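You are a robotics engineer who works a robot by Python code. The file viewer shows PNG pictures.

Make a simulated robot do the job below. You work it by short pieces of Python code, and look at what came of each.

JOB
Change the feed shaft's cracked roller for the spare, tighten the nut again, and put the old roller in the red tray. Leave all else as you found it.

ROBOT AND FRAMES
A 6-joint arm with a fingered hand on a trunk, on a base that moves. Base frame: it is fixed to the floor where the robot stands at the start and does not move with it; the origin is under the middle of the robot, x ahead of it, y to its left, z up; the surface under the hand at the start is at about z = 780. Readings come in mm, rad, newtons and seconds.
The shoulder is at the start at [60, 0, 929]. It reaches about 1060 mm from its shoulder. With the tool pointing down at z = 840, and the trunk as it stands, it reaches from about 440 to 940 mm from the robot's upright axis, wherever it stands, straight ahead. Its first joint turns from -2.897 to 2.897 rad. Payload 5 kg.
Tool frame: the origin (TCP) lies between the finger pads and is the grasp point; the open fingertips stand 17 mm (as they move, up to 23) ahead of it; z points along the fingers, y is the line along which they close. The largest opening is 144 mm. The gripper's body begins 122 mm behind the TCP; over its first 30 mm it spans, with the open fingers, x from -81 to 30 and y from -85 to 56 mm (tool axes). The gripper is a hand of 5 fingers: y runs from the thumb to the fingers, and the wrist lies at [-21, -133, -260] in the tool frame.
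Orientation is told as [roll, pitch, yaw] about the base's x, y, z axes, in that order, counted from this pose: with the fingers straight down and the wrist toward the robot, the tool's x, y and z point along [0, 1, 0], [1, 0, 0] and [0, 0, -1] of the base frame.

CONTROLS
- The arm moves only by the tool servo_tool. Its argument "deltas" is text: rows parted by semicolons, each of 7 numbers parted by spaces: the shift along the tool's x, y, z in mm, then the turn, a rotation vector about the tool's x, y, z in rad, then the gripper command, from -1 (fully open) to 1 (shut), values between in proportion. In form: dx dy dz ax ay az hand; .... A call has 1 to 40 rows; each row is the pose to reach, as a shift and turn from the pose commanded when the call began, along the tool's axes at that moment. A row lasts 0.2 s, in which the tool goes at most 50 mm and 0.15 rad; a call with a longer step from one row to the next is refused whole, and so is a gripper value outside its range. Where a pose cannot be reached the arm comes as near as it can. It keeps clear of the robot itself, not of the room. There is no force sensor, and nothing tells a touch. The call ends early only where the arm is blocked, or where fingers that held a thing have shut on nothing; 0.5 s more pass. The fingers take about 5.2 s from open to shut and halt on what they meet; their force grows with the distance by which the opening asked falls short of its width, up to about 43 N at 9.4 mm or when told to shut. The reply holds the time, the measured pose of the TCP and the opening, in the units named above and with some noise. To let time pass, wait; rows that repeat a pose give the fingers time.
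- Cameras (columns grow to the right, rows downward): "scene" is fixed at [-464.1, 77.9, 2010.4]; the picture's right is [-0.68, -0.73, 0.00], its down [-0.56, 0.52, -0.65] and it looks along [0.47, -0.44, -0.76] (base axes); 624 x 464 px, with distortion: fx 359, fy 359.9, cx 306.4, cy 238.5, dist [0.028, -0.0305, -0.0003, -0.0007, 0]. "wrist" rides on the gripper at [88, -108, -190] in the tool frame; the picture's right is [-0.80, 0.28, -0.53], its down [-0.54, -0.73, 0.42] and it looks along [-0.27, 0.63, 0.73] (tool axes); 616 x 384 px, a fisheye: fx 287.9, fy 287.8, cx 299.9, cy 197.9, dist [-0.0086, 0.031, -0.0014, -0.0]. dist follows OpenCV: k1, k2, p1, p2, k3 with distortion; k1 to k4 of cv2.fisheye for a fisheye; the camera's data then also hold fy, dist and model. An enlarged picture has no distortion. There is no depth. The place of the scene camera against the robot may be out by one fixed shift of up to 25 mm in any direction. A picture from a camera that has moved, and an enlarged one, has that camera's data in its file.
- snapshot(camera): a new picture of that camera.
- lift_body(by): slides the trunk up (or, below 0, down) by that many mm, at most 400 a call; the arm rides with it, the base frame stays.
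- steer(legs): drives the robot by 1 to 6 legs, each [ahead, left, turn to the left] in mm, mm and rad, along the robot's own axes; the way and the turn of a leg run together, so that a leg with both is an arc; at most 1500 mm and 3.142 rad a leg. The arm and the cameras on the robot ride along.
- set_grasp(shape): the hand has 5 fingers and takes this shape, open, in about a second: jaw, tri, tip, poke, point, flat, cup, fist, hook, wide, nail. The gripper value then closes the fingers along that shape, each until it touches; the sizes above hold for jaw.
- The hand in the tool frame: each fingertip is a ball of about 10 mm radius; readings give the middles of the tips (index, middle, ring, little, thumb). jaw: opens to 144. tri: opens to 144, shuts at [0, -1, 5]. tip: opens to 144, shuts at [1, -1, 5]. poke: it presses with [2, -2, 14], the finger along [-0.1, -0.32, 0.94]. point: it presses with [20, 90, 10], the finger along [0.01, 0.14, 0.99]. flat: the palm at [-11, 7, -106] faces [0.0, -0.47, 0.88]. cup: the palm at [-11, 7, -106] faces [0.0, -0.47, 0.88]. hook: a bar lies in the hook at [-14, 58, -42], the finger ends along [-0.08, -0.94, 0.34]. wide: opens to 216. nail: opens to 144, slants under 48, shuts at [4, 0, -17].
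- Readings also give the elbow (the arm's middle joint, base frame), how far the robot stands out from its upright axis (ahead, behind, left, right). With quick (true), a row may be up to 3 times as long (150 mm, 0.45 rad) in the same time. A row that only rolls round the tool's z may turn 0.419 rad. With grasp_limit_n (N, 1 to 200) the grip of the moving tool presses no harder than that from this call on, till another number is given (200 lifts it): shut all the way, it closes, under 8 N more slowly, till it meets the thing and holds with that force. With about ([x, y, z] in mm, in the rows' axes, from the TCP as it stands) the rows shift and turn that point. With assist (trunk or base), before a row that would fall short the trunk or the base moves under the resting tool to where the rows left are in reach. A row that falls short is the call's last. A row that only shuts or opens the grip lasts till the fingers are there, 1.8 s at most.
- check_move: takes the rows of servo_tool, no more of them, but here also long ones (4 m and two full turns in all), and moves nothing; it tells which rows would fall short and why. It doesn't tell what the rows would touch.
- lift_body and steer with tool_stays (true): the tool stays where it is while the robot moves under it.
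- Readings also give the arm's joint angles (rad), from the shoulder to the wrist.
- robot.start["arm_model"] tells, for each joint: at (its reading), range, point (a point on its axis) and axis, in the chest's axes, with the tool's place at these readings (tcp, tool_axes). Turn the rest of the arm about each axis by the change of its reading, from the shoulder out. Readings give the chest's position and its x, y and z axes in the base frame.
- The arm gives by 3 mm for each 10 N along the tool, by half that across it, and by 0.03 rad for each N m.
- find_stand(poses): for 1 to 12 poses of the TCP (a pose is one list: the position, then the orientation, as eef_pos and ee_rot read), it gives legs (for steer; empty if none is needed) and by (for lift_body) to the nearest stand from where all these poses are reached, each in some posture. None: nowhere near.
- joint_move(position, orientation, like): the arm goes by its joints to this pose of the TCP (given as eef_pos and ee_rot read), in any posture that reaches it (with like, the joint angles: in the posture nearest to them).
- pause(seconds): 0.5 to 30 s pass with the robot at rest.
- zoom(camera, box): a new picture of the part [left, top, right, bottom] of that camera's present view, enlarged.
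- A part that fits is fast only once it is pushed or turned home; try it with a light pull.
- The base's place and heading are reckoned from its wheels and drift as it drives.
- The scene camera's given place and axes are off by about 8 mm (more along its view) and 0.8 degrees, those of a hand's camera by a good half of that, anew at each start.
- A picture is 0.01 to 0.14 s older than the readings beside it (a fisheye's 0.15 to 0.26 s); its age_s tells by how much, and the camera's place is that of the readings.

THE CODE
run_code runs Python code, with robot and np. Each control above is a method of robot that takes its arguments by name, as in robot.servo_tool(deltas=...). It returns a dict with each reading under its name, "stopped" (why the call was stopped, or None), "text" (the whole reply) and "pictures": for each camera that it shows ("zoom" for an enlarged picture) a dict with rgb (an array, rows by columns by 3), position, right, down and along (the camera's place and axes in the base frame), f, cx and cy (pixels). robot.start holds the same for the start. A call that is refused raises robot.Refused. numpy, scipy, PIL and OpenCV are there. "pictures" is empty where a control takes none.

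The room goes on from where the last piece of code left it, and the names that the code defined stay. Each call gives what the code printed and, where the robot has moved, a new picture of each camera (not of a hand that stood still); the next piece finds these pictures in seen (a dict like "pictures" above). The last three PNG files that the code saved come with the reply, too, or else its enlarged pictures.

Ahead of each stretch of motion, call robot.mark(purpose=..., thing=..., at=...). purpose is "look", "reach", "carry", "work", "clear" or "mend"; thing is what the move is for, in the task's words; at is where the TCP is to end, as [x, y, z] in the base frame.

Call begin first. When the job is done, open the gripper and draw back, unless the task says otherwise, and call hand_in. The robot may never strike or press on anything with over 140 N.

Request:
begin()

```text
The code runs in /workdir/runs/start0.
time_s: 0.0
eef_pos: [537.6, -35.6, 1081.6]
ee_rot: [0.0, 0.0, 0.001]
width: 143.5
shape: jaw
fingertips: [[9.3, 81.6, 5.4], [-15.8, 82.0, 5.8], [-38.7, 83.1, 0.1], [-60.9, 80.7, -26.2], [0.3, -83.5, 3.3]]
joint angles: [0.164, -0.278, 0.0, 1.791, -0.199, 1.164, -0.515]
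elbow: [2.0, 9.3, 1281.1]
trunk travel left (down, up): [-338.0, 252.0]
robot x, y, heading: [6.3, -2.4, -0.002]
stands out: [645.0, 319.0, 319.0, 319.0]
chest position: [1.4, 1.3, 927.8]
chest axes: [[1.0, 0.0, -0.0004], [0.0, 1.0, -0.0003], [0.0004, 0.0003, 1.0]]
at 0 s; pictures: scene, wrist
```

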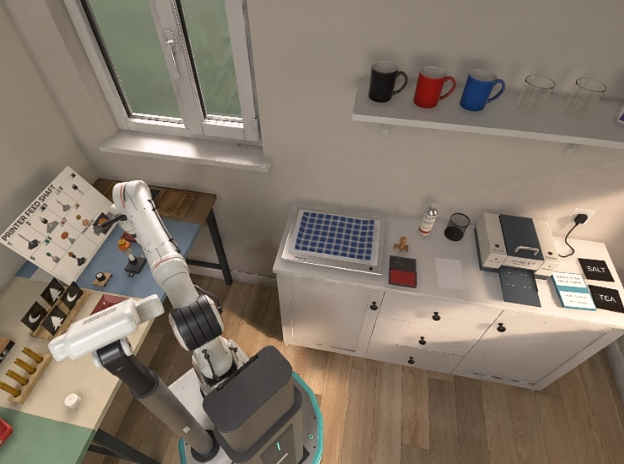

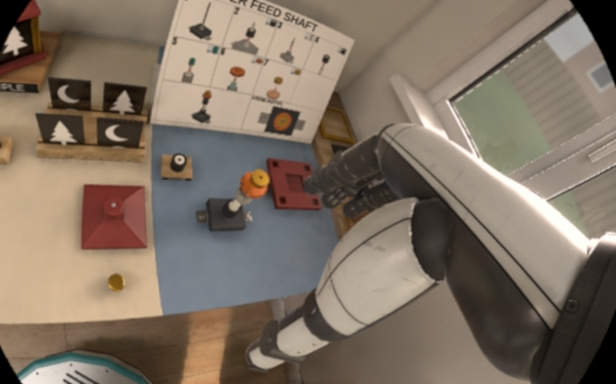

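```python
print(robot.start.keys())
print(robot.start['arm_model'])
for k,v in robot.start['pictures'].items():
    print(k,{a:b for a,b in v.items() if a!='rgb'})
z1=robot.zoom(camera='wrist',box=[140,0,360,150])
z2=robot.zoom(camera='wrist',box=[150,135,330,250])
z3=robot.zoom(camera='scene',box=[0,150,200,320])
```

```text
dict_keys(['stopped', 'text', 'time_s', 'eef_pos', 'ee_rot', 'width', 'shape', 'fingertips', 'joint angles', 'elbow', 'trunk travel left (down, up)', 'robot x, y, heading', 'stands out', 'chest position', 'chest axes', 'pictures', 'arm_model'])
{'at': [0.16493, -0.27663, 0.0, 1.79001, -0.19967, 1.16396, -0.51487], 'range': [[-2.86234, 2.86234], [-1.46608, 2.05949], [0.0, 0.0], [0.03491, 2.56563], [-2.86234, 2.86234], [-2.86234, 2.86234], [-3.00197, 3.00197]], 'point': [[59.7, -0.2, -171.4], [59.6, -0.3, 0.3], [31.0, 4.4, 102.3], [1.3, 9.3, 351.2], [128.4, -11.9, 397.9], [403.1, -57.6, 414.0], [445.3, -57.6, 358.1]], 'axis': [[0.0004, 0.0003, -1.0], [0.1642, 0.9864, 0.0004], [0.0, 0.0, 0.0], [0.1642, 0.9864, 0.0004], [0.9848, -0.1639, 0.0577], [0.6417, 0.7537, -0.1423], [0.6022, 0.0002, -0.7984]], 'slides': [False, False, False, False, False, False, False], 'tcp': [536.6, -36.2, 153.8], 'tool_axes': [[0.0, 1.0, 0.0003], [1.0, 0.0, 0.0005], [0.0005, 0.0003, -1.0]]}
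scene {'position': array([-464.1,   77.9, 2010.4]), 'right': array([-0.6846, -0.7289,  0.    ]), 'down': array([-0.5566,  0.5227, -0.6457]), 'along': array([ 0.4707, -0.4421, -0.7636]), 'f': 359.0, 'cx': 306.4, 'cy': 238.5, 'fy': 359.9, 'dist': array([ 0.028 , -0.0305, -0.0003, -0.0007,  0.    ]), 'model': 'radial', 'age_s': 0.043}
wrist {'position': array([ 429.3,   52.1, 1271.3]), 'right': array([ 0.2833, -0.7952,  0.536 ]), 'down': array([-0.7252, -0.5434, -0.4228]), 'along': array([ 0.6275, -0.2689, -0.7308]), 'f': 287.9, 'cx': 299.9, 'cy': 197.9, 'fy': 287.8, 'dist': array([-0.0086,  0.031 , -0.0014, -0.    ]), 'model': 'fisheye', 'age_s': 0.184}
at 0 s; pictures: 002_zoom.png, 003_zoom.png, 004_zoom.png
```

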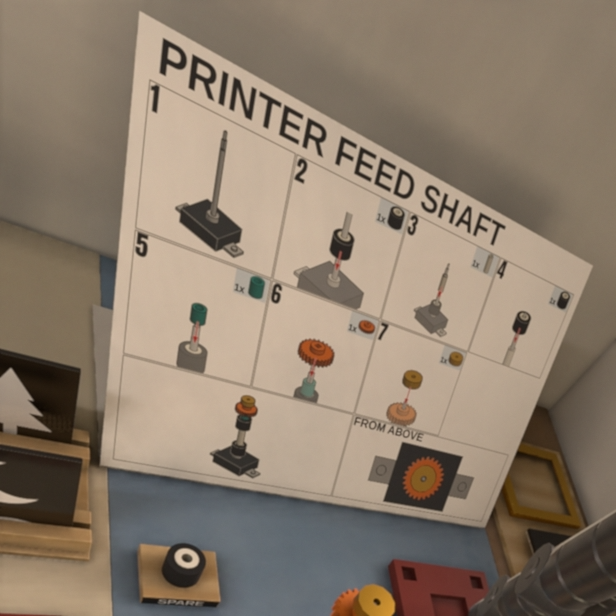

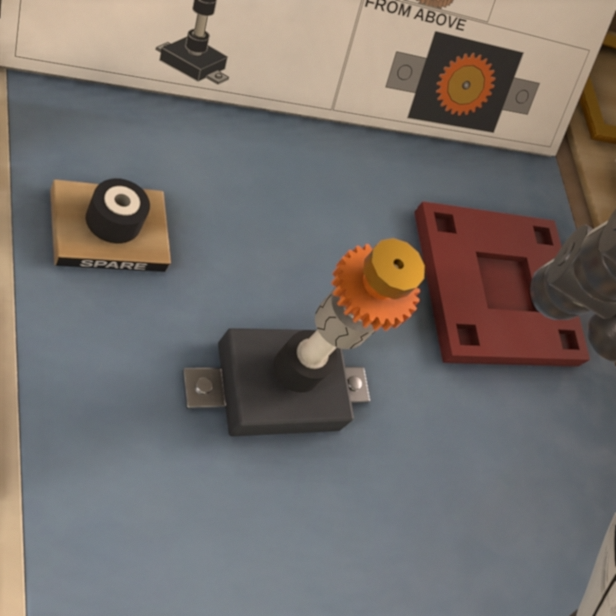

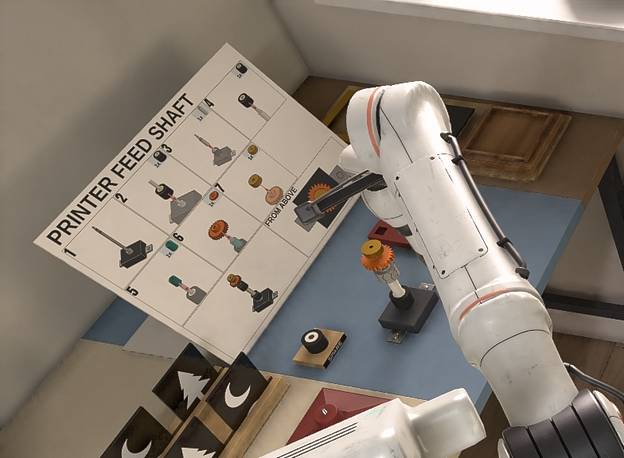

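```python
z4=robot.zoom(camera='scene',box=[100,225,160,285])
z5=robot.zoom(camera='scene',box=[0,290,174,464])
z6=robot.zoom(camera='wrist',box=[205,160,280,235])
```

```text
at 0 s; pictures: 005_zoom.png, 006_zoom.png, 007_zoom.png
```

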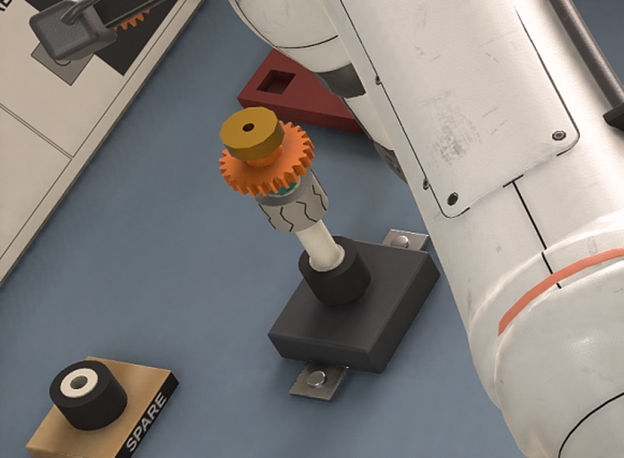

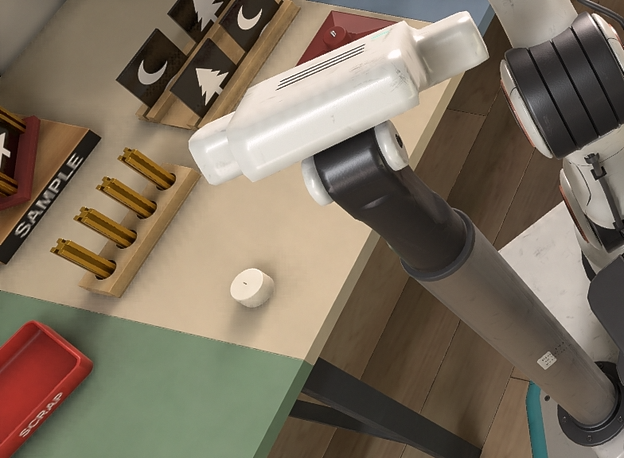

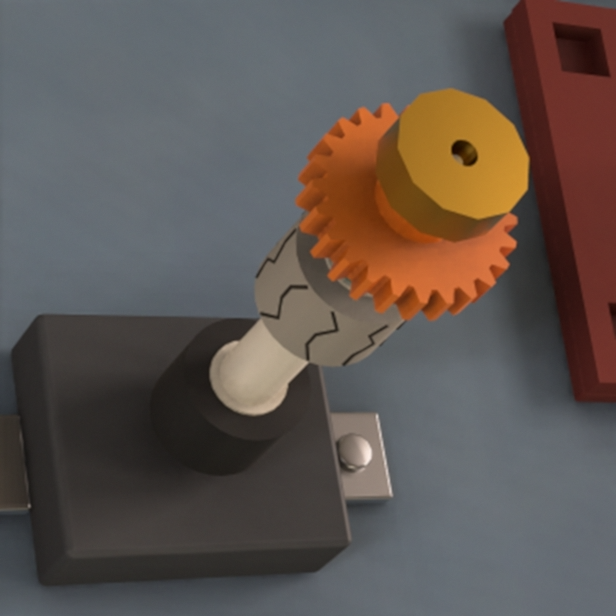

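```python
z7=robot.zoom(camera='wrist',box=[165,0,265,90])
z8=robot.zoom(camera='wrist',box=[250,20,350,110])
z9=robot.zoom(camera='wrist',box=[175,80,235,130])
```

```text
at 0 s; pictures: 008_zoom.png, 009_zoom.png, 010_zoom.png
```

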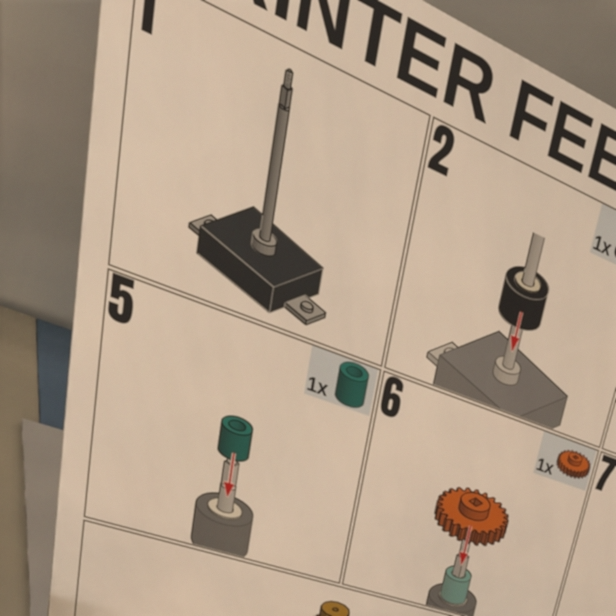

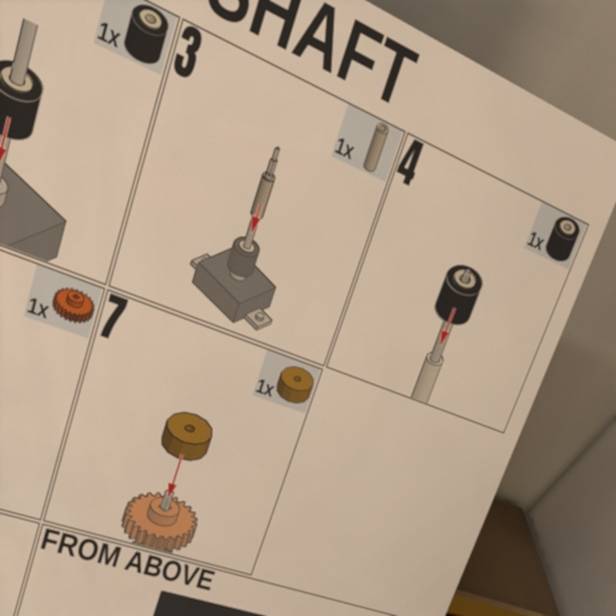

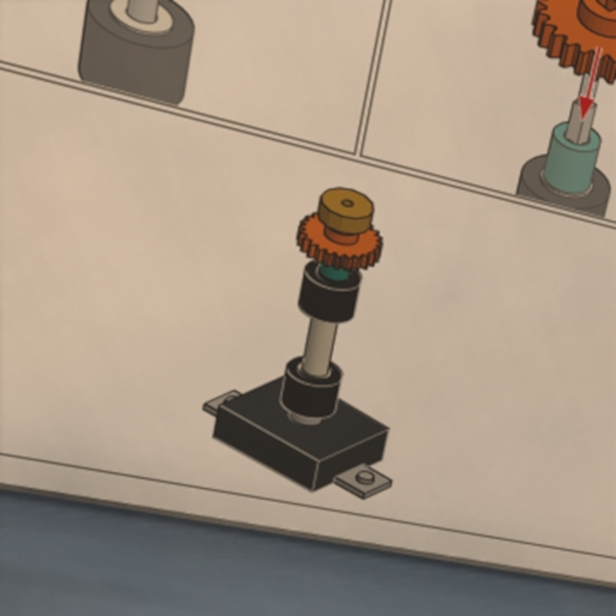

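```python
z10=robot.zoom(camera='wrist',box=[195,0,223,28])
z11=robot.zoom(camera='wrist',box=[220,60,252,95])
z12=robot.zoom(camera='wrist',box=[255,95,310,145])
```

```text
at 0 s; pictures: 011_zoom.png, 012_zoom.png, 013_zoom.png
```

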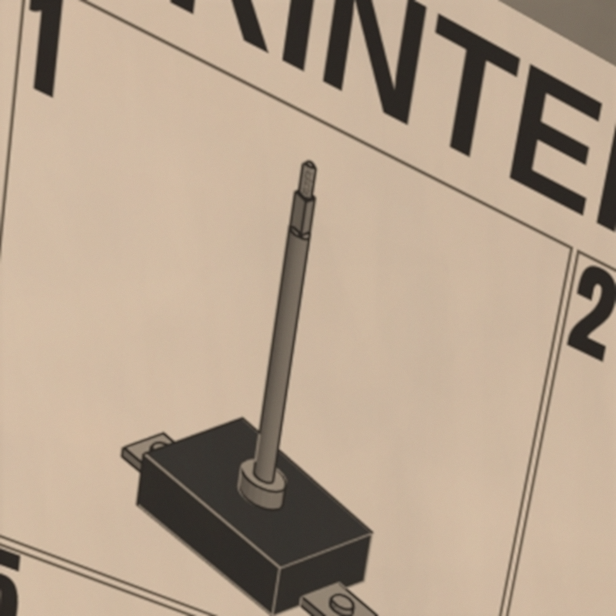

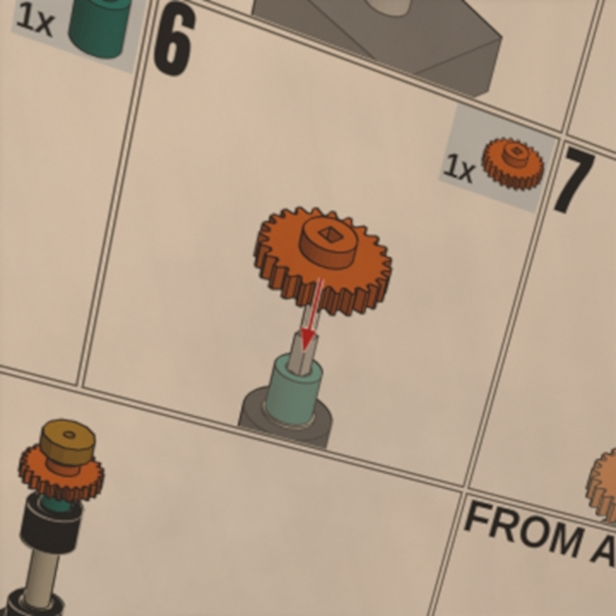

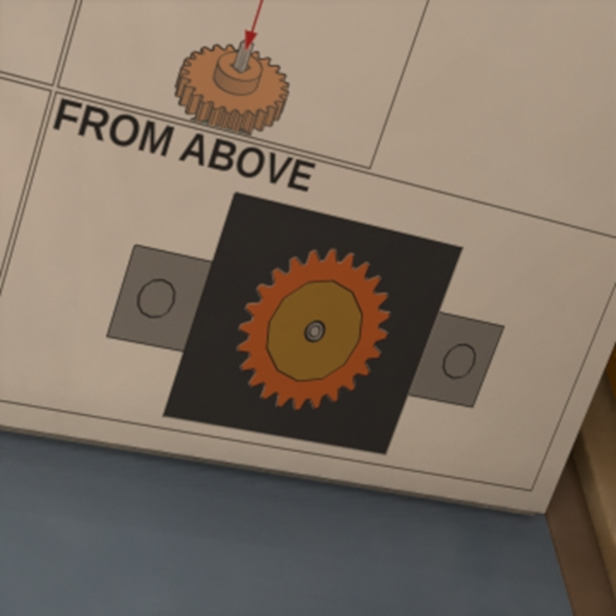

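```python
import cv2
from PIL import Image
from scipy.spatial.transform import Rotation as Rot
np.set_printoptions(precision=3,suppress=True,linewidth=160)
def Z(r): return r['pictures']['zoom']
for z in (z2,z4,z6): print({a:b for a,b in Z(z).items() if a!='rgb'}, Z(z)['rgb'].shape)
def ray(p,u,v):
    if 'model' in p and p.get('dist') is not None:
        K=np.array([[p['f'],0,p['cx']],[0,p['fy'],p['cy']],[0,0,1.]])
        pt=np.array([[[u,v]]],float)
        if p['model']=='fisheye': x,y=cv2.fisheye.undistortPoints(pt,K,np.array(p['dist'],float))[0,0]
        else: x,y=cv2.undistortPoints(pt,K,np.array(p['dist'],float))[0,0]
    else:
        x=(u-p['cx'])/p['f']; y=(v-p['cy'])/p.get('fy',p['f'])
    d=x*np.array(p['right'])+y*np.array(p['down'])+np.array(p['along'])
    return np.array(p['position'],float), d/np.linalg.norm(d)
def proj(p,X):
    X=np.atleast_2d(X)-np.array(p['position'])
    c=np.stack([X@p['right'],X@p['down'],X@p['along']],1)
    if 'model' in p and p.get('dist') is not None:
        K=np.array([[p['f'],0,p['cx']],[0,p['fy'],p['cy']],[0,0,1.]])
        if p['model']=='fisheye': o=cv2.fisheye.projectPoints(c[None],np.zeros(3),np.zeros(3),K,np.array(p['dist'],float))[0][0]
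        else: o=cv2.projectPoints(c,np.zeros(3),np.zeros(3),K,np.array(p['dist'],float))[0][:,0]
    else:
        o=np.stack([p['cx']+p['f']*c[:,0]/c[:,2],p['cy']+p.get('fy',p['f'])*c[:,1]/c[:,2]],1)
    return o if len(o)>1 else o[0]
def onz(p,u,v,z):
    o,d=ray(p,u,v); return o+d*(z-o[2])/d[2]
def tri(*rs):
    A=np.zeros((3,3));b=np.zeros(3)
    for o,d in rs:
        M=np.eye(3)-np.outer(d,d);A+=M;b+=M@o
    X=np.linalg.solve(A,b)
    return X,[round(float(np.linalg.norm(np.cross(X-o,d))),2) for o,d in rs]
print('nut',tri(ray(Z(z4),248,127),ray(Z(z6),464,153)))
print('spare',tri(ray(Z(z4),79,382),ray(Z(z2),123,200)))
print('screwL',tri(ray(Z(z4),316,378),ray(Z(z2),203,385)))
print('screwR',tri(ray(Z(z4),400,241),ray(Z(z2),355,383)))
print('tabL corner',tri(ray(Z(z4),290,393),ray(Z(z2),184,368)), tri(ray(Z(z4),330,401),ray(Z(z2),187,408)))
print('tray',[onz(Z(z5),u,v,810) for u,v in [(33,321),(93,364),(0,356),(0,450)]])
```

```text
{'position': array([ 429.3,   52.1, 1271.3]), 'right': array([ 0.283, -0.795,  0.536]), 'down': array([-0.725, -0.543, -0.423]), 'along': array([ 0.627, -0.269, -0.731]), 'f': 891.9, 'cx': 520.6, 'cy': 326.9, 'age_s': 0.184} (616, 616, 3)
{'position': array([-464.1,   77.9, 2010.4]), 'right': array([-0.685, -0.729,  0.   ]), 'down': array([-0.557,  0.523, -0.646]), 'along': array([ 0.471, -0.442, -0.764]), 'f': 2763.1, 'cx': 1661.1, 'cy': 103.0, 'age_s': 0.043} (458, 624, 3)
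{'position': array([ 429.3,   52.1, 1271.3]), 'right': array([ 0.283, -0.795,  0.536]), 'down': array([-0.725, -0.543, -0.423]), 'along': array([ 0.627, -0.269, -0.731]), 'f': 2238.3, 'cx': 770.8, 'cy': 311.4, 'age_s': 0.184} (616, 616, 3)
nut (array([820.673, -23.121, 798.56 ]), [1.14, 1.14])
spare (array([755.761, 130.787, 767.192]), [12.9, 12.9])
screwL (array([712.466,  31.063, 709.718]), [8.55, 8.55])
screwR (array([793.844, -57.84 , 683.266]), [3.33, 3.33])
tabL corner (array([717.626,  46.771, 705.371]), [9.04, 9.04]) (array([693.415,  31.916, 708.309]), [8.07, 8.07])
tray [array([431.52 , 582.089, 810.   ]), array([332.307, 543.99 , 810.   ]), array([415.526, 620.305, 810.   ]), array([309.193, 644.152, 810.   ])]
at 0 s; pictures: none, as the robot has not moved
```

```python
p=Z(z2)
a=onz(p,203,385,785);b=onz(p,355,383,785);print(a,b,(a+b)/2,np.linalg.norm(a-b))
for n,uv in dict(tab1=(184,368),tab2=(187,408),tabR1=(365,368),tabR2=(370,401)).items(): print(n,onz(p,*uv,782))
for n,uv in dict(b1=(228,435),b2=(338,431)).items(): print(n,onz(p,*uv,780))
for zz in (800,805,810):
  print(zz,[onz(p,*uv,zz) for uv in [(229,329),(241,425),(353,421)]])
c=(a+b)/2
o,d=ray(Z(z6),464,153)
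print(tri((o,d),(c,np.array([0,0,1.]))))
print('spare block',[onz(p,*uv,780) for uv in [(56,267),(165,272)]],[onz(p,*uv,795) for uv in [(53,180),(164,191),(171,263),(57,256)]])
print('red plate',[onz(p,*uv,780) for uv in [(415,210),(443,361),(580,366)]])
print('board',[onz(p,*uv,780) for uv in [(5,68),(555,155)]])
w=robot.start['pictures']['wrist']
print('mat',[onz(w,*uv,780) for uv in [(162,316),(315,290),(152,125),(310,143)]])
print('roof',[onz(w,*uv,785) for uv in [(82,248),(147,247),(145,186),(84,184)]],onz(w,116,283,790))
Image.fromarray(w['rgb']).resize((1232,768),Image.LANCZOS).save('w.png')
```

```text
[674.896  41.273 785.   ] [729.67  -36.109 785.   ] [702.283   2.582 785.   ] 94.80655282079329
tab1 [679.539  55.267 782.   ]
tab2 [659.182  41.564 782.   ]
tabR1 [745.137 -37.904 782.   ]
tabR2 [726.053 -50.609 782.   ]
b1 [658.394  14.204 780.   ]
b2 [696.986 -41.492 780.   ]
800 [array([706.337,  46.803, 800.   ]), array([658.099,  12.523, 800.   ]), array([697.058, -43.008, 800.   ])]
805 [array([703.398,  46.859, 805.   ]), array([655.671,  12.943, 805.   ]), array([694.217, -41.999, 805.   ])]
810 [array([700.459,  46.915, 810.   ]), array([653.244,  13.363, 810.   ]), array([691.377, -40.99 , 810.   ])]
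(array([702.074,   1.479, 941.514]), [1.12, 1.12])
spare block [array([693.881, 143.103, 780.   ]), array([728.413,  95.745, 780.   ])] [array([731.82 , 172.166, 795.   ]), array([767.174, 123.401, 795.   ]), array([726.612,  94.849, 795.   ]), array([691.853, 143.686, 795.   ])]
red plate [array([887.46 , -16.741, 780.   ]), array([785.347, -84.4  , 780.   ]), array([ 852.401, -185.883,  780.   ])]
board [array([790.17 , 238.646, 780.   ]), array([1037.485, -100.172,  780.   ])]
mat [array([480.02 ,  17.525, 780.   ]), array([ 663.986, -235.293,  780.   ]), array([787.276, 236.663, 780.   ]), array([1035.741,  -97.737,  780.   ])]
roof [array([502.394, 186.225, 785.   ]), array([567.451,  94.991, 785.   ]), array([661.089, 160.935, 785.   ]), array([594.556, 254.329, 785.   ])] [486.191 107.263 790.   ]
at 0 s; pictures: w.png
```

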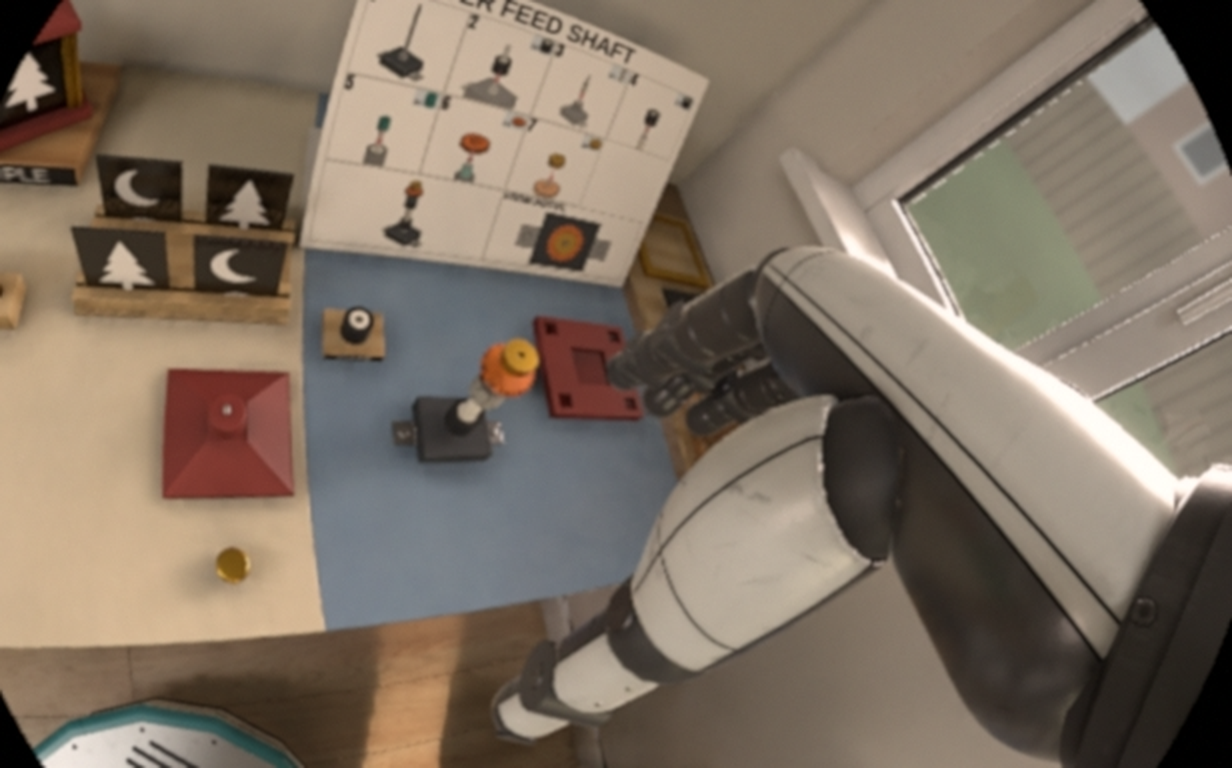

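```python
R0=np.array([[0,1,0],[1,0,0],[0,0,-1.]]).T
def Rof(rpy): return Rot.from_euler('xyz',rpy).as_matrix()@R0
def rpyof(R): return Rot.from_matrix(R@R0.T).as_euler('xyz')
rs=[robot.snapshot(camera='wrist') for i in range(6)]
print(rs[0]['text'])
for r in rs: print(r.get('eef_pos'),r.get('ee_rot'),r['pictures']['wrist']['position'],r['pictures']['wrist']['along'].tolist(),r.get('time_s'))
Pc=np.array([537.4,-35.8,1081.4]);Rc=Rof([0,0,0])
def row(P,R,g,P0=None,R0_=None):
    P0=Pc if P0 is None else P0; R0_=Rc if R0_ is None else R0_
    d=R0_.T@(np.array(P)-P0); a=Rot.from_matrix(R0_.T@R).as_rotvec()
    return ' '.join('%.3f'%x for x in d)+' '+' '.join('%.5f'%x for x in a)+' %.4f'%g
for s in (1,-1):
    rows=[row([702,2,940],Rof([0,0,s*np.radians(a)]),-1) for a in range(0,271,15)]
    r=robot.check_move(deltas=';'.join(rows)); print(s,r['text'])
```

```text
taken
None None [ 429.3   52.1 1271.3] [0.6275, -0.2689, -0.7308] None
None None [ 429.3   52.1 1271.3] [0.6275, -0.2689, -0.7308] None
None None [ 429.3   52.1 1271.3] [0.6275, -0.2689, -0.7308] None
None None [ 429.3   52.1 1271.3] [0.6275, -0.2689, -0.7308] None
None None [ 429.3   52.1 1271.3] [0.6275, -0.2689, -0.7308] None
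None None [ 429.3   52.1 1271.3] [0.6275, -0.2689, -0.7308] None
1 would fall short: row 9, 10, 11, 12, 13, 14, 15, 16, 17 (row 9: joint 6 at its end (1 is at the shoulder); short by 1.0 mm and 0.192 rad; another posture of the arm reaches the last pose; with assist the robot looks for a place from which the rows are in reach)
fingertips at the last pose, as now bent (base frame): [[711.0, -79.0, 936.0], [686.0, -80.0, 935.0], [663.0, -81.0, 941.0], [641.0, -78.0, 967.0], [702.0, 85.0, 938.0]]
-1 would fall short: row 10, 11, 12, 13, 14, 15, 16, 17, 18 (row 10: joint 5 at its end (1 is at the shoulder); short by 1.0 mm and 0.244 rad; another posture of the arm reaches the last pose; with assist the robot looks for a place from which the rows are in reach)
fingertips at the last pose, as now bent (base frame): [[693.0, 83.0, 936.0], [718.0, 84.0, 935.0], [741.0, 85.0, 941.0], [763.0, 82.0, 967.0], [702.0, -81.0, 938.0]]
at 0 s; pictures: scene, wrist
```

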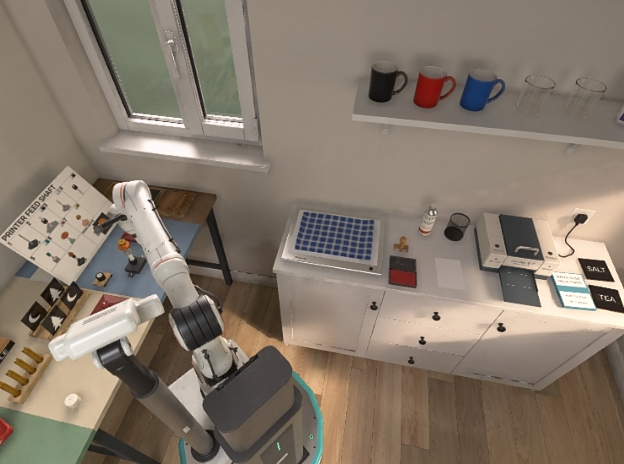

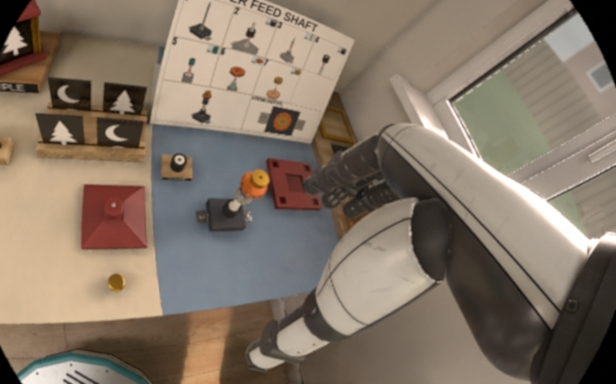

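```python
from scipy.optimize import least_squares
AM=robot.start['arm_model']
def fk(q,chest=np.array([1.4,1.3,927.8]),CA=np.eye(3),pts=False):
    R=np.eye(3);t=np.zeros(3);J=[]
    for i in range(7):
        ax=np.array(AM['axis'][i]);pt=np.array(AM['point'][i])
        J.append(chest+CA@(R@pt+t))
        if np.linalg.norm(ax)<.5: continue
        Ri=Rot.from_rotvec(ax/np.linalg.norm(ax)*(q[i]-AM['at'][i])).as_matrix()
        t=t+R@(pt-Ri@pt);R=R@Ri
    P=chest+CA@(R@np.array(AM['tcp'])+t); RR=CA@R@np.array(AM['tool_axes']).T
    return (P,RR,J) if pts else (P,RR)
def ik(P,R,q0):
    idx=[0,1,3,4,5,6]
    def f(x):
        q=np.zeros(7);q[idx]=x;p,r=fk(q)
        return np.r_[p-P,300*Rot.from_matrix(R.T@r).as_rotvec()]
    s=least_squares(f,np.array(q0)[idx]);q=np.zeros(7);q[idx]=s.x
    return q,np.linalg.norm(s.fun)
for s in (1,-1):
    q=robot.start['joint angles']
    for a in range(0,136,15):
        q,e=ik(np.array([702,2,940]),Rof([0,0,s*np.radians(a)]),q);print(s*a,q,round(e,2),fk(q,pts=True)[2][5])
# sizes
p=Z(z6);ax=np.array([702.1,1.5])
print('nut top',[round(np.linalg.norm(onz(p,u,v,941.5)[:2]-onz(p,464,153,941.5)[:2]),1) for u,v in [(448,89),(481,94),(510,119),(528,155),(527,191),(509,214),(479,220),(445,208),(417,184),(399,151),(399,117),(418,95)]])
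w=Z(z1)
print('board corners')
for u,v in [(140,12),(592,266)]:
    for zz in (1000,1050,1100): print(onz(w,u,v,zz))
print(tri(ray(w,140,12),ray(Z(z3),33,243)),tri(ray(w,592,266),ray(Z(z3),226,43)))
```

```text
0 [ 0.04   0.18   0.     1.654 -0.162  0.77  -0.262] 0.0 [ 568.628  -19.33  1200.272]
15 [ 0.104  0.215  0.     1.61   0.105  0.851 -0.768] 0.0 [ 578.695  -53.106 1200.276]
30 [ 0.156  0.278  0.     1.528  0.241  1.022 -1.194] 0.0 [ 597.162  -83.131 1200.282]
45 [ 0.19   0.364  0.     1.41   0.265  1.243 -1.542] 0.0 [ 622.772 -107.356 1200.289]
60 [ 0.208  0.468  0.     1.26   0.213  1.491 -1.844] 0.0 [ 653.779 -124.129 1200.295]
75 [ 0.209  0.589  0.     1.078  0.104  1.762 -2.132] 0.0 [ 688.072 -132.306 1200.3  ]
90 [ 0.197  0.729  0.     0.854 -0.065  2.069 -2.436] 0.0 [ 723.313 -131.328 1200.305]
105 [ 0.174  0.914  0.     0.539 -0.356  2.49  -2.833] 0.0 [ 757.104 -121.26  1200.309]
120 [ 0.144  1.026  0.     0.344 -0.984  3.141 -3.588] 12.98 [ 770.396 -101.967 1198.573]
135 [ 0.107  0.946  0.     0.492 -1.098  3.141 -3.864] 34.58 [ 768.015  -75.136 1196.75 ]
0 [ 0.04   0.18   0.     1.654 -0.162  0.77  -0.262] 0.0 [ 568.628  -19.33  1200.272]
-15 [-0.03   0.177  0.     1.658 -0.485  0.815  0.233] 0.0 [ 567.649   15.901 1200.272]
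-30 [-0.095  0.206  0.     1.622 -0.751  0.966  0.61 ] 0.0 [ 575.823   50.188 1200.276]
-45 [-0.15   0.263  0.     1.547 -0.934  1.179  0.862] 0.0 [ 592.594   81.196 1200.279]
-60 [-0.188  0.345  0.     1.437 -1.062  1.423  1.023] 0.0 [ 616.818  106.809 1200.282]
-75 [-0.209  0.446  0.     1.293 -1.166  1.685  1.12 ] 0.0 [ 646.847  125.282 1200.284]
-90 [-0.214  0.564  0.     1.117 -1.274  1.967  1.163] 0.0 [ 680.633  135.355 1200.284]
-105 [-0.204  0.699  0.     0.903 -1.424  2.293  1.134] 0.0 [ 715.877  136.342 1200.284]
-120 [-0.183  0.869  0.     0.618 -1.78   2.801  0.883] 0.0 [ 750.18   128.176 1200.28 ]
-135 [-0.155  0.873  0.     0.62  -2.011  3.142  0.793] 21.48 [ 754.593  109.007 1196.828]
nut top [np.float64(13.9), np.float64(14.9), np.float64(14.4), np.float64(14.0), np.float64(14.2), np.float64(14.5), np.float64(14.3), np.float64(13.7), np.float64(13.5), np.float64(13.7), np.float64(14.1), np.float64(14.1)]
board corners
[1009.063  386.302 1000.   ]
[ 902.214  324.71  1050.   ]
[ 795.365  263.117 1100.   ]
[1298.508  -26.872 1000.   ]
[1138.315  -12.318 1050.   ]
[ 978.122    2.237 1100.   ]
(array([ 855.534,  305.228, 1062.683]), [9.58, 9.58]) (array([1071.728,  -12.914, 1069.94 ]), [6.65, 6.65])
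at 0 s; pictures: none, as the robot has not moved
```

```python
from scipy.spatial.transform import Slerp
LOG=[]
def G(w): return float(np.clip(1-2*w/144.,-1,1))
gc=-1.
def Ry(deg): return Rof([0,0,np.radians(deg)])
def show(r):
    print('t',r['time_s'],'pos',r['eef_pos'],'rot',np.degrees(r['ee_rot']).round(2),'w',r['width'],'stopped',r['stopped'])
    print(' tips',r['fingertips'],'\n q',r['joint angles'],'chest',r['chest position'],'base',r['robot x, y, heading'])
def send(poses,quiet=False,**kw):
    global Pc,Rc,gc,last
    rows=[row(P,R,g) for P,R,g in poses]
    r=robot.servo_tool(deltas=';'.join(rows),**kw)
    Pc,Rc,gc=np.array(poses[-1][0],float),poses[-1][1],poses[-1][2]
    last=r;LOG.append((Pc.copy(),Rc.copy(),gc,r))
    if not quiet: show(r); print(' cmd',Pc,np.degrees(rpyof(Rc)).round(2))
    if r['stopped']: print('!!!',r['text'])
    return r
def ease(n):
    t=np.arange(1,n+1)/n; return 0.5*t+0.5*(3*t**2-2*t**3)
def seg(P0,R0_,P1,R1,g,v=30,w=0.14,nmin=1):
    ang=np.linalg.norm(Rot.from_matrix(R0_.T@R1).as_rotvec());d=np.linalg.norm(np.array(P1)-P0)
    n=int(max(nmin,np.ceil(1.25*d/v),np.ceil(1.25*ang/w)))
    sl=Slerp([0,1],Rot.from_matrix([R0_,R1]))
    return [(np.array(P0)+(np.array(P1)-P0)*s,sl(min(s,1)).as_matrix(),g) for s in ease(n)]
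robot.mark(purpose='reach',thing='nut',at=[702,2,945])
r=robot.set_grasp(shape='tri');show(r)
r=send(seg(Pc,Rc,[630,-15,1045],Ry(-45),G(90)))
vB=r['pictures']['wrist'] if 'wrist' in r['pictures'] else None
print(r['text'])
```

```text
t 0.9 pos [537.5, -35.6, 1081.8] rot [ 0.    0.   -0.06] w 143.4 stopped None
 tips [[11.9, 80.5, 5.1], [-13.5, 82.4, 5.7], [-35.5, -9.5, -76.6], [-51.9, -12.6, -79.2], [0.3, -83.5, 3.3]] 
 q [0.164, -0.278, 0.0, 1.791, -0.201, 1.164, -0.513] chest [1.3, 1.3, 927.8] base [6.3, -2.4, -0.002]
t 3.6 pos [629.4, -17.6, 1044.9] rot [  0.17   0.06 -44.81] w 90.9 stopped None
 tips [[12.4, 55.3, 6.0], [-12.7, 54.8, 5.1], [-34.8, -10.2, -78.7], [-51.6, -12.1, -87.9], [-0.2, -55.9, 4.8]] 
 q [-0.133, 0.033, 0.0, 1.571, -0.932, 1.375, 0.649] chest [1.8, 1.4, 927.8] base [6.3, -2.4, -0.002]
 cmd [ 630.  -15. 1045.] [  0.   0. -45.]
time_s: 3.6
eef_pos: [629.4, -17.6, 1044.9]
ee_rot: [0.003, 0.001, -0.782]
width: 90.9
shape: tri
fingertips: [[12.4, 55.3, 6.0], [-12.7, 54.8, 5.1], [-34.8, -10.2, -78.7], [-51.6, -12.1, -87.9], [-0.2, -55.9, 4.8]]
joint angles: [-0.133, 0.033, 0.0, 1.571, -0.932, 1.375, 0.649]
elbow: [110.4, 8.1, 1276.9]
joints allow a turn about the tool's z of: [1.222, -2.618]
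trunk travel left (down, up): [-338.0, 252.0]
robot x, y, heading: [6.3, -2.4, -0.002]
stands out: [705.0, 319.0, 319.0, 319.0]
chest position: [1.8, 1.4, 927.8]
chest axes: [[1.0, 0.0, -0.0008], [0.0, 1.0, -0.0004], [0.0008, 0.0004, 1.0]]
at 4 s; pictures: scene, wrist
```

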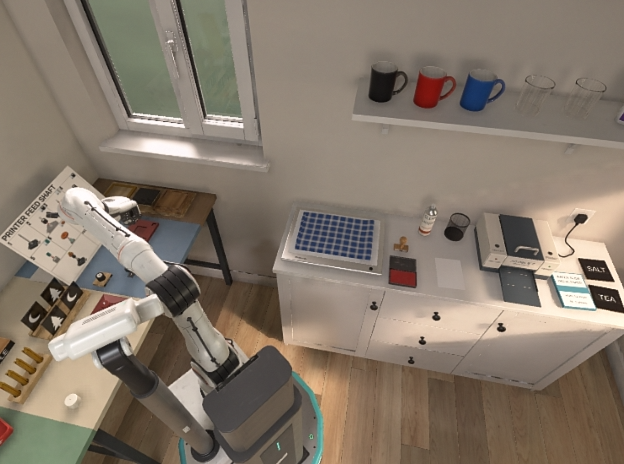

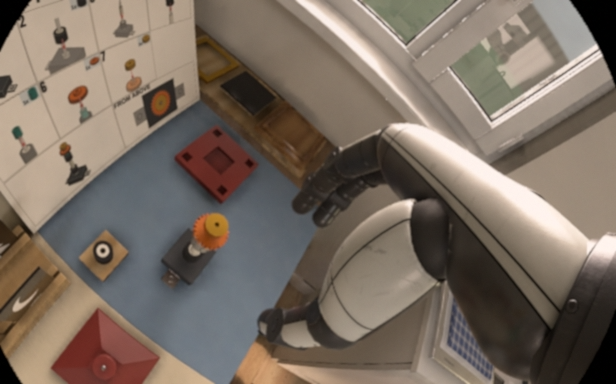

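```python
def zm(box,cam='wrist'): return Z(robot.zoom(camera=cam,box=[int(x) for x in box]))
def zat(X,half=35,cam='wrist'):
    p=robot.snapshot(camera=cam)['pictures'][cam]
    u,v=proj(p,X);H,W=p['rgb'].shape[:2]
    return zm([max(0,u-half),max(0,v-half),min(W,u+half),min(H,v+half)],cam)
B1=zm([155,205,240,290]);B2=zm([170,120,260,210]);B3=zm([70,222,135,287])
for p in (B1,B2,B3): print(p['position'],p['along'],p['f'],p['cx'],p['cy'],p['age_s'])
```

```text
[ 614.3  121.2 1234.7] [ 0.257 -0.628 -0.734] 1706.4 976.4 -23.8 0.2
[ 614.3  121.2 1234.7] [ 0.257 -0.628 -0.734] 1717.0 855.2 525.7 0.2
[ 614.3  121.2 1234.7] [ 0.257 -0.628 -0.734] 1495.4 1581.9 -69.4 0.2
at 4 s; pictures: 026_zoom.png, 027_zoom.png, 028_zoom.png
```

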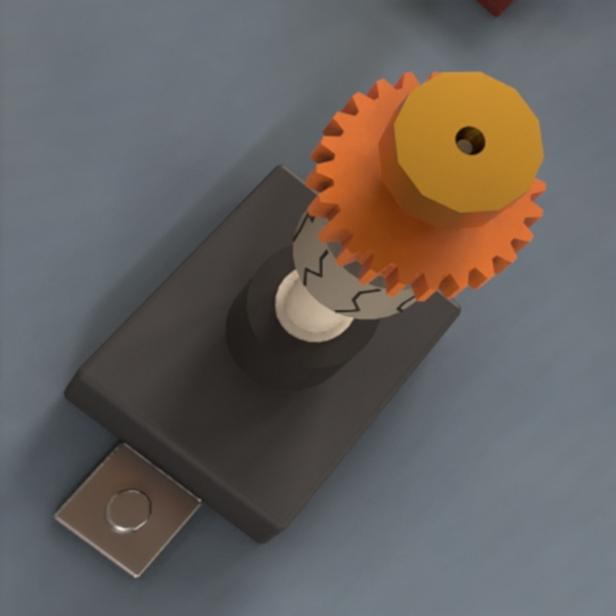

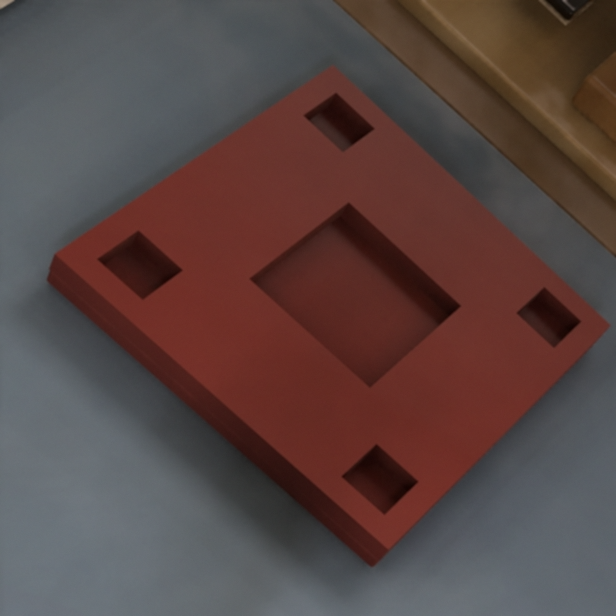

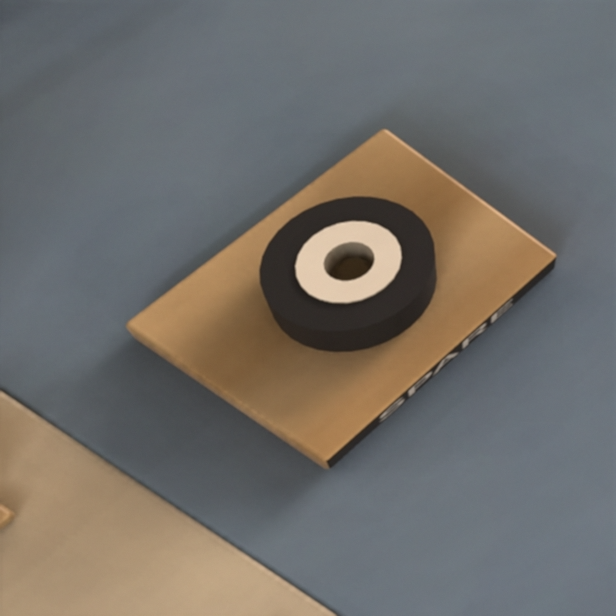

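```python
A1=Z(z6);A2=Z(z2)
obs={'nut':[(A1,464,153),(B1,470,140.5)],
'spare':[(A2,123,200),(B3,349,261)],
'screwL':[(A2,204,384),(B1,129,509)],
'tab1':[(A2,184,368),(B1,55,516)],
'tab2':[(A2,187,407),(B1,136,576)],
'blk1':[(A2,53,180),(B3,126,325)],
'blk2':[(A2,164,191),(B3,385,129)],
'blk3':[(A2,171,263),(B3,557,257)],
'blk4':[(A2,57,256),(B3,327,462)],
'pl1':[(A2,477,252),(B2,250,278)],
'pl2':[(A2,527,257),(B2,349,203)],
'pl4':[(A2,488,309),(B2,371,387)],
'plA':[(A2,434,212),(B2,98,261)],
'plB':[(A2,461,346),(B2,384,514)],
}
for k,v in obs.items(): print(k,tri(*[ray(*o) for o in v]))
```

```text
nut (array([700.881,   0.251, 943.101]), [0.43, 0.43])
spare (array([731.158, 132.69 , 817.493]), [0.75, 0.75])
screwL (array([675.534,  40.091, 786.599]), [1.18, 1.18])
tab1 (array([679.377,  54.331, 783.292]), [1.03, 1.03])
tab2 (array([661.037,  40.753, 780.399]), [1.2, 1.2])
blk1 (array([734.335, 171.912, 791.691]), [1.16, 1.16])
blk2 (array([768.622, 122.976, 793.442]), [0.73, 0.73])
blk3 (array([728.133,  94.324, 793.151]), [0.77, 0.77])
blk4 (array([693.5  , 142.789, 792.97 ]), [1.39, 1.39])
pl1 (array([877.152, -70.884, 793.155]), [0.9, 0.9])
pl2 (array([ 901.409, -108.172,  795.312]), [1.23, 1.23])
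pl4 (array([837.176, -96.49 , 793.634]), [1.33, 1.33])
plA (array([882.928, -28.197, 795.719]), [0.99, 0.99])
plB (array([796.67 , -89.283, 791.682]), [0.85, 0.85])
at 4 s; pictures: none, as the robot has not moved
```

```python
r=send(seg(Pc,Rc,[701,1,972],Ry(-90),G(50)))
C1=zat([701,0,925],45);C2=zat([868,-95,793],45);C3=zat([731,133,805],35)
print(C1['position'])
```

```text
t 5.6 pos [701.4, 3.0, 971.6] rot [  0.29  -0.17 -90.41] w 50.9 stopped None
 tips [[12.8, 34.9, 4.7], [-13.2, 34.6, 6.2], [-34.8, -10.2, -78.7], [-52.1, -12.4, -87.2], [0.1, -36.1, 3.8]] 
 q [-0.216, 0.56, 0.0, 1.044, -1.33, 2.061, 1.077] chest [0.6, 1.2, 929.2] base [6.3, -2.4, -0.002]
 cmd [701.   1. 972.] [  0.   0. -90.]
[ 789.2  110.3 1161.4]
at 6 s; pictures: scene, wrist, 031_zoom.png, 033_zoom.png, 035_zoom.png
```

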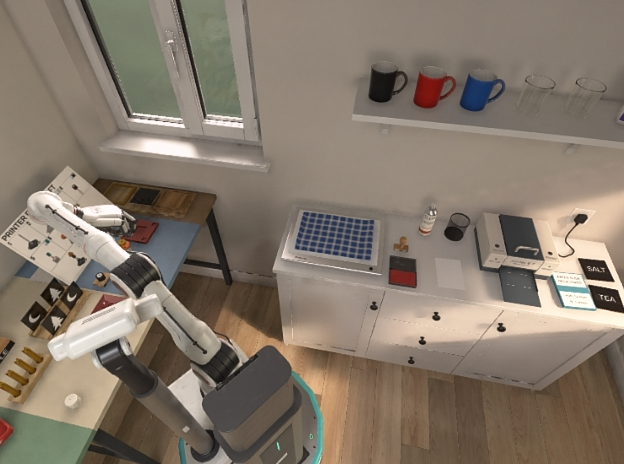

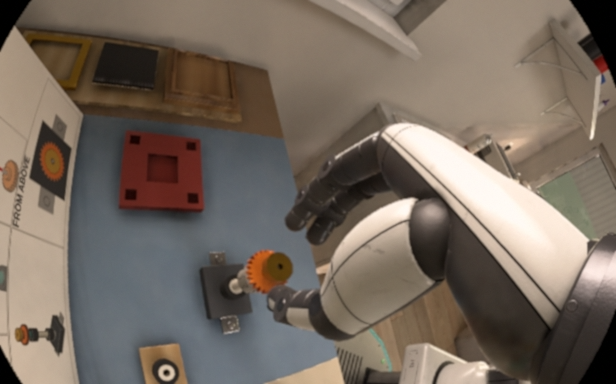

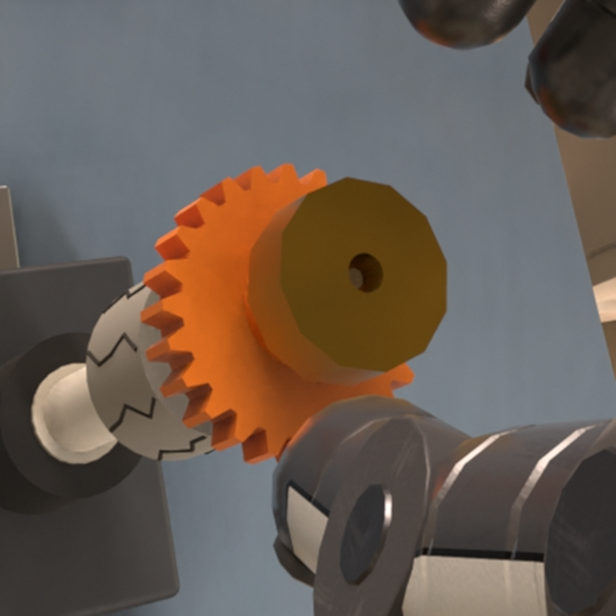

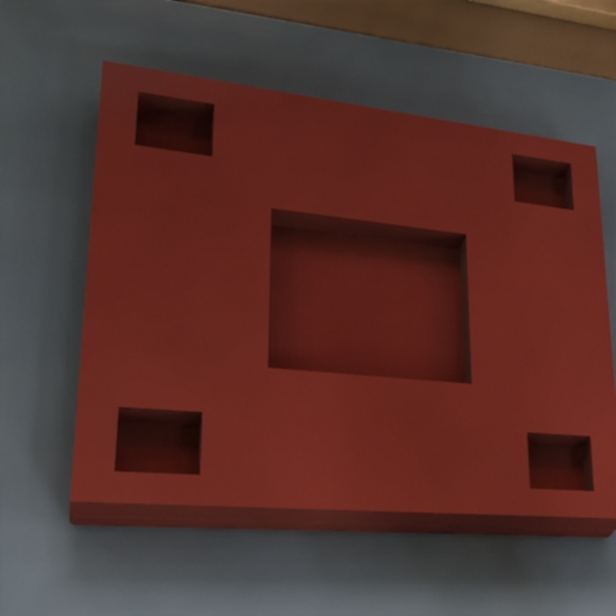

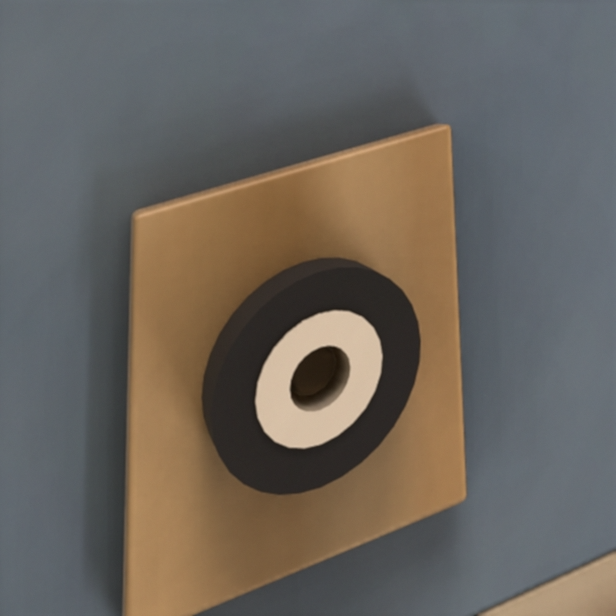

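```python
C1b=zat([701,0,925],45);C2b=zat([868,-95,793],45);C4=zm([190,245,285,340])
print(C1['position'],C1b['position'],C1['along'].tolist(),C1b['along'].tolist(),C1['cx'],C1b['cx'],C1['cy'],C1b['cy'])
print(last['pictures']['wrist']['position'])
def shift(a,b):
    return cv2.phaseCorrelate(cv2.cvtColor(a['rgb'],cv2.COLOR_RGB2GRAY).astype(float),cv2.cvtColor(b['rgb'],cv2.COLOR_RGB2GRAY).astype(float))
print(shift(C1,C1b),shift(C2,C2b))
for r_,p in ((robot.start,A1),(LOG[0][3],B1),(LOG[1][3],C1b)):
    R=Rof(r_['ee_rot']);print(R.T@(p['position']-r_['eef_pos']),(R.T@p['right']).round(4).tolist(),(R.T@p['along']).round(4).tolist())
```

```text
[ 789.2  110.3 1161.4] [ 789.2  110.3 1161.4] [-0.2698, -0.6276, -0.7302] [-0.2698, -0.6276, -0.7302] 489.3 489.3 -162.5 -162.5
Traceback (most recent call last):
  File "code13", line 4, in <module>
    print(last['pictures']['wrist']['position'])
          ~~~~~~~~~~~~~~~~^^^^^^^^^
KeyError: 'wrist'
at 6 s; pictures: 038_zoom.png, 040_zoom.png, 041_zoom.png
```

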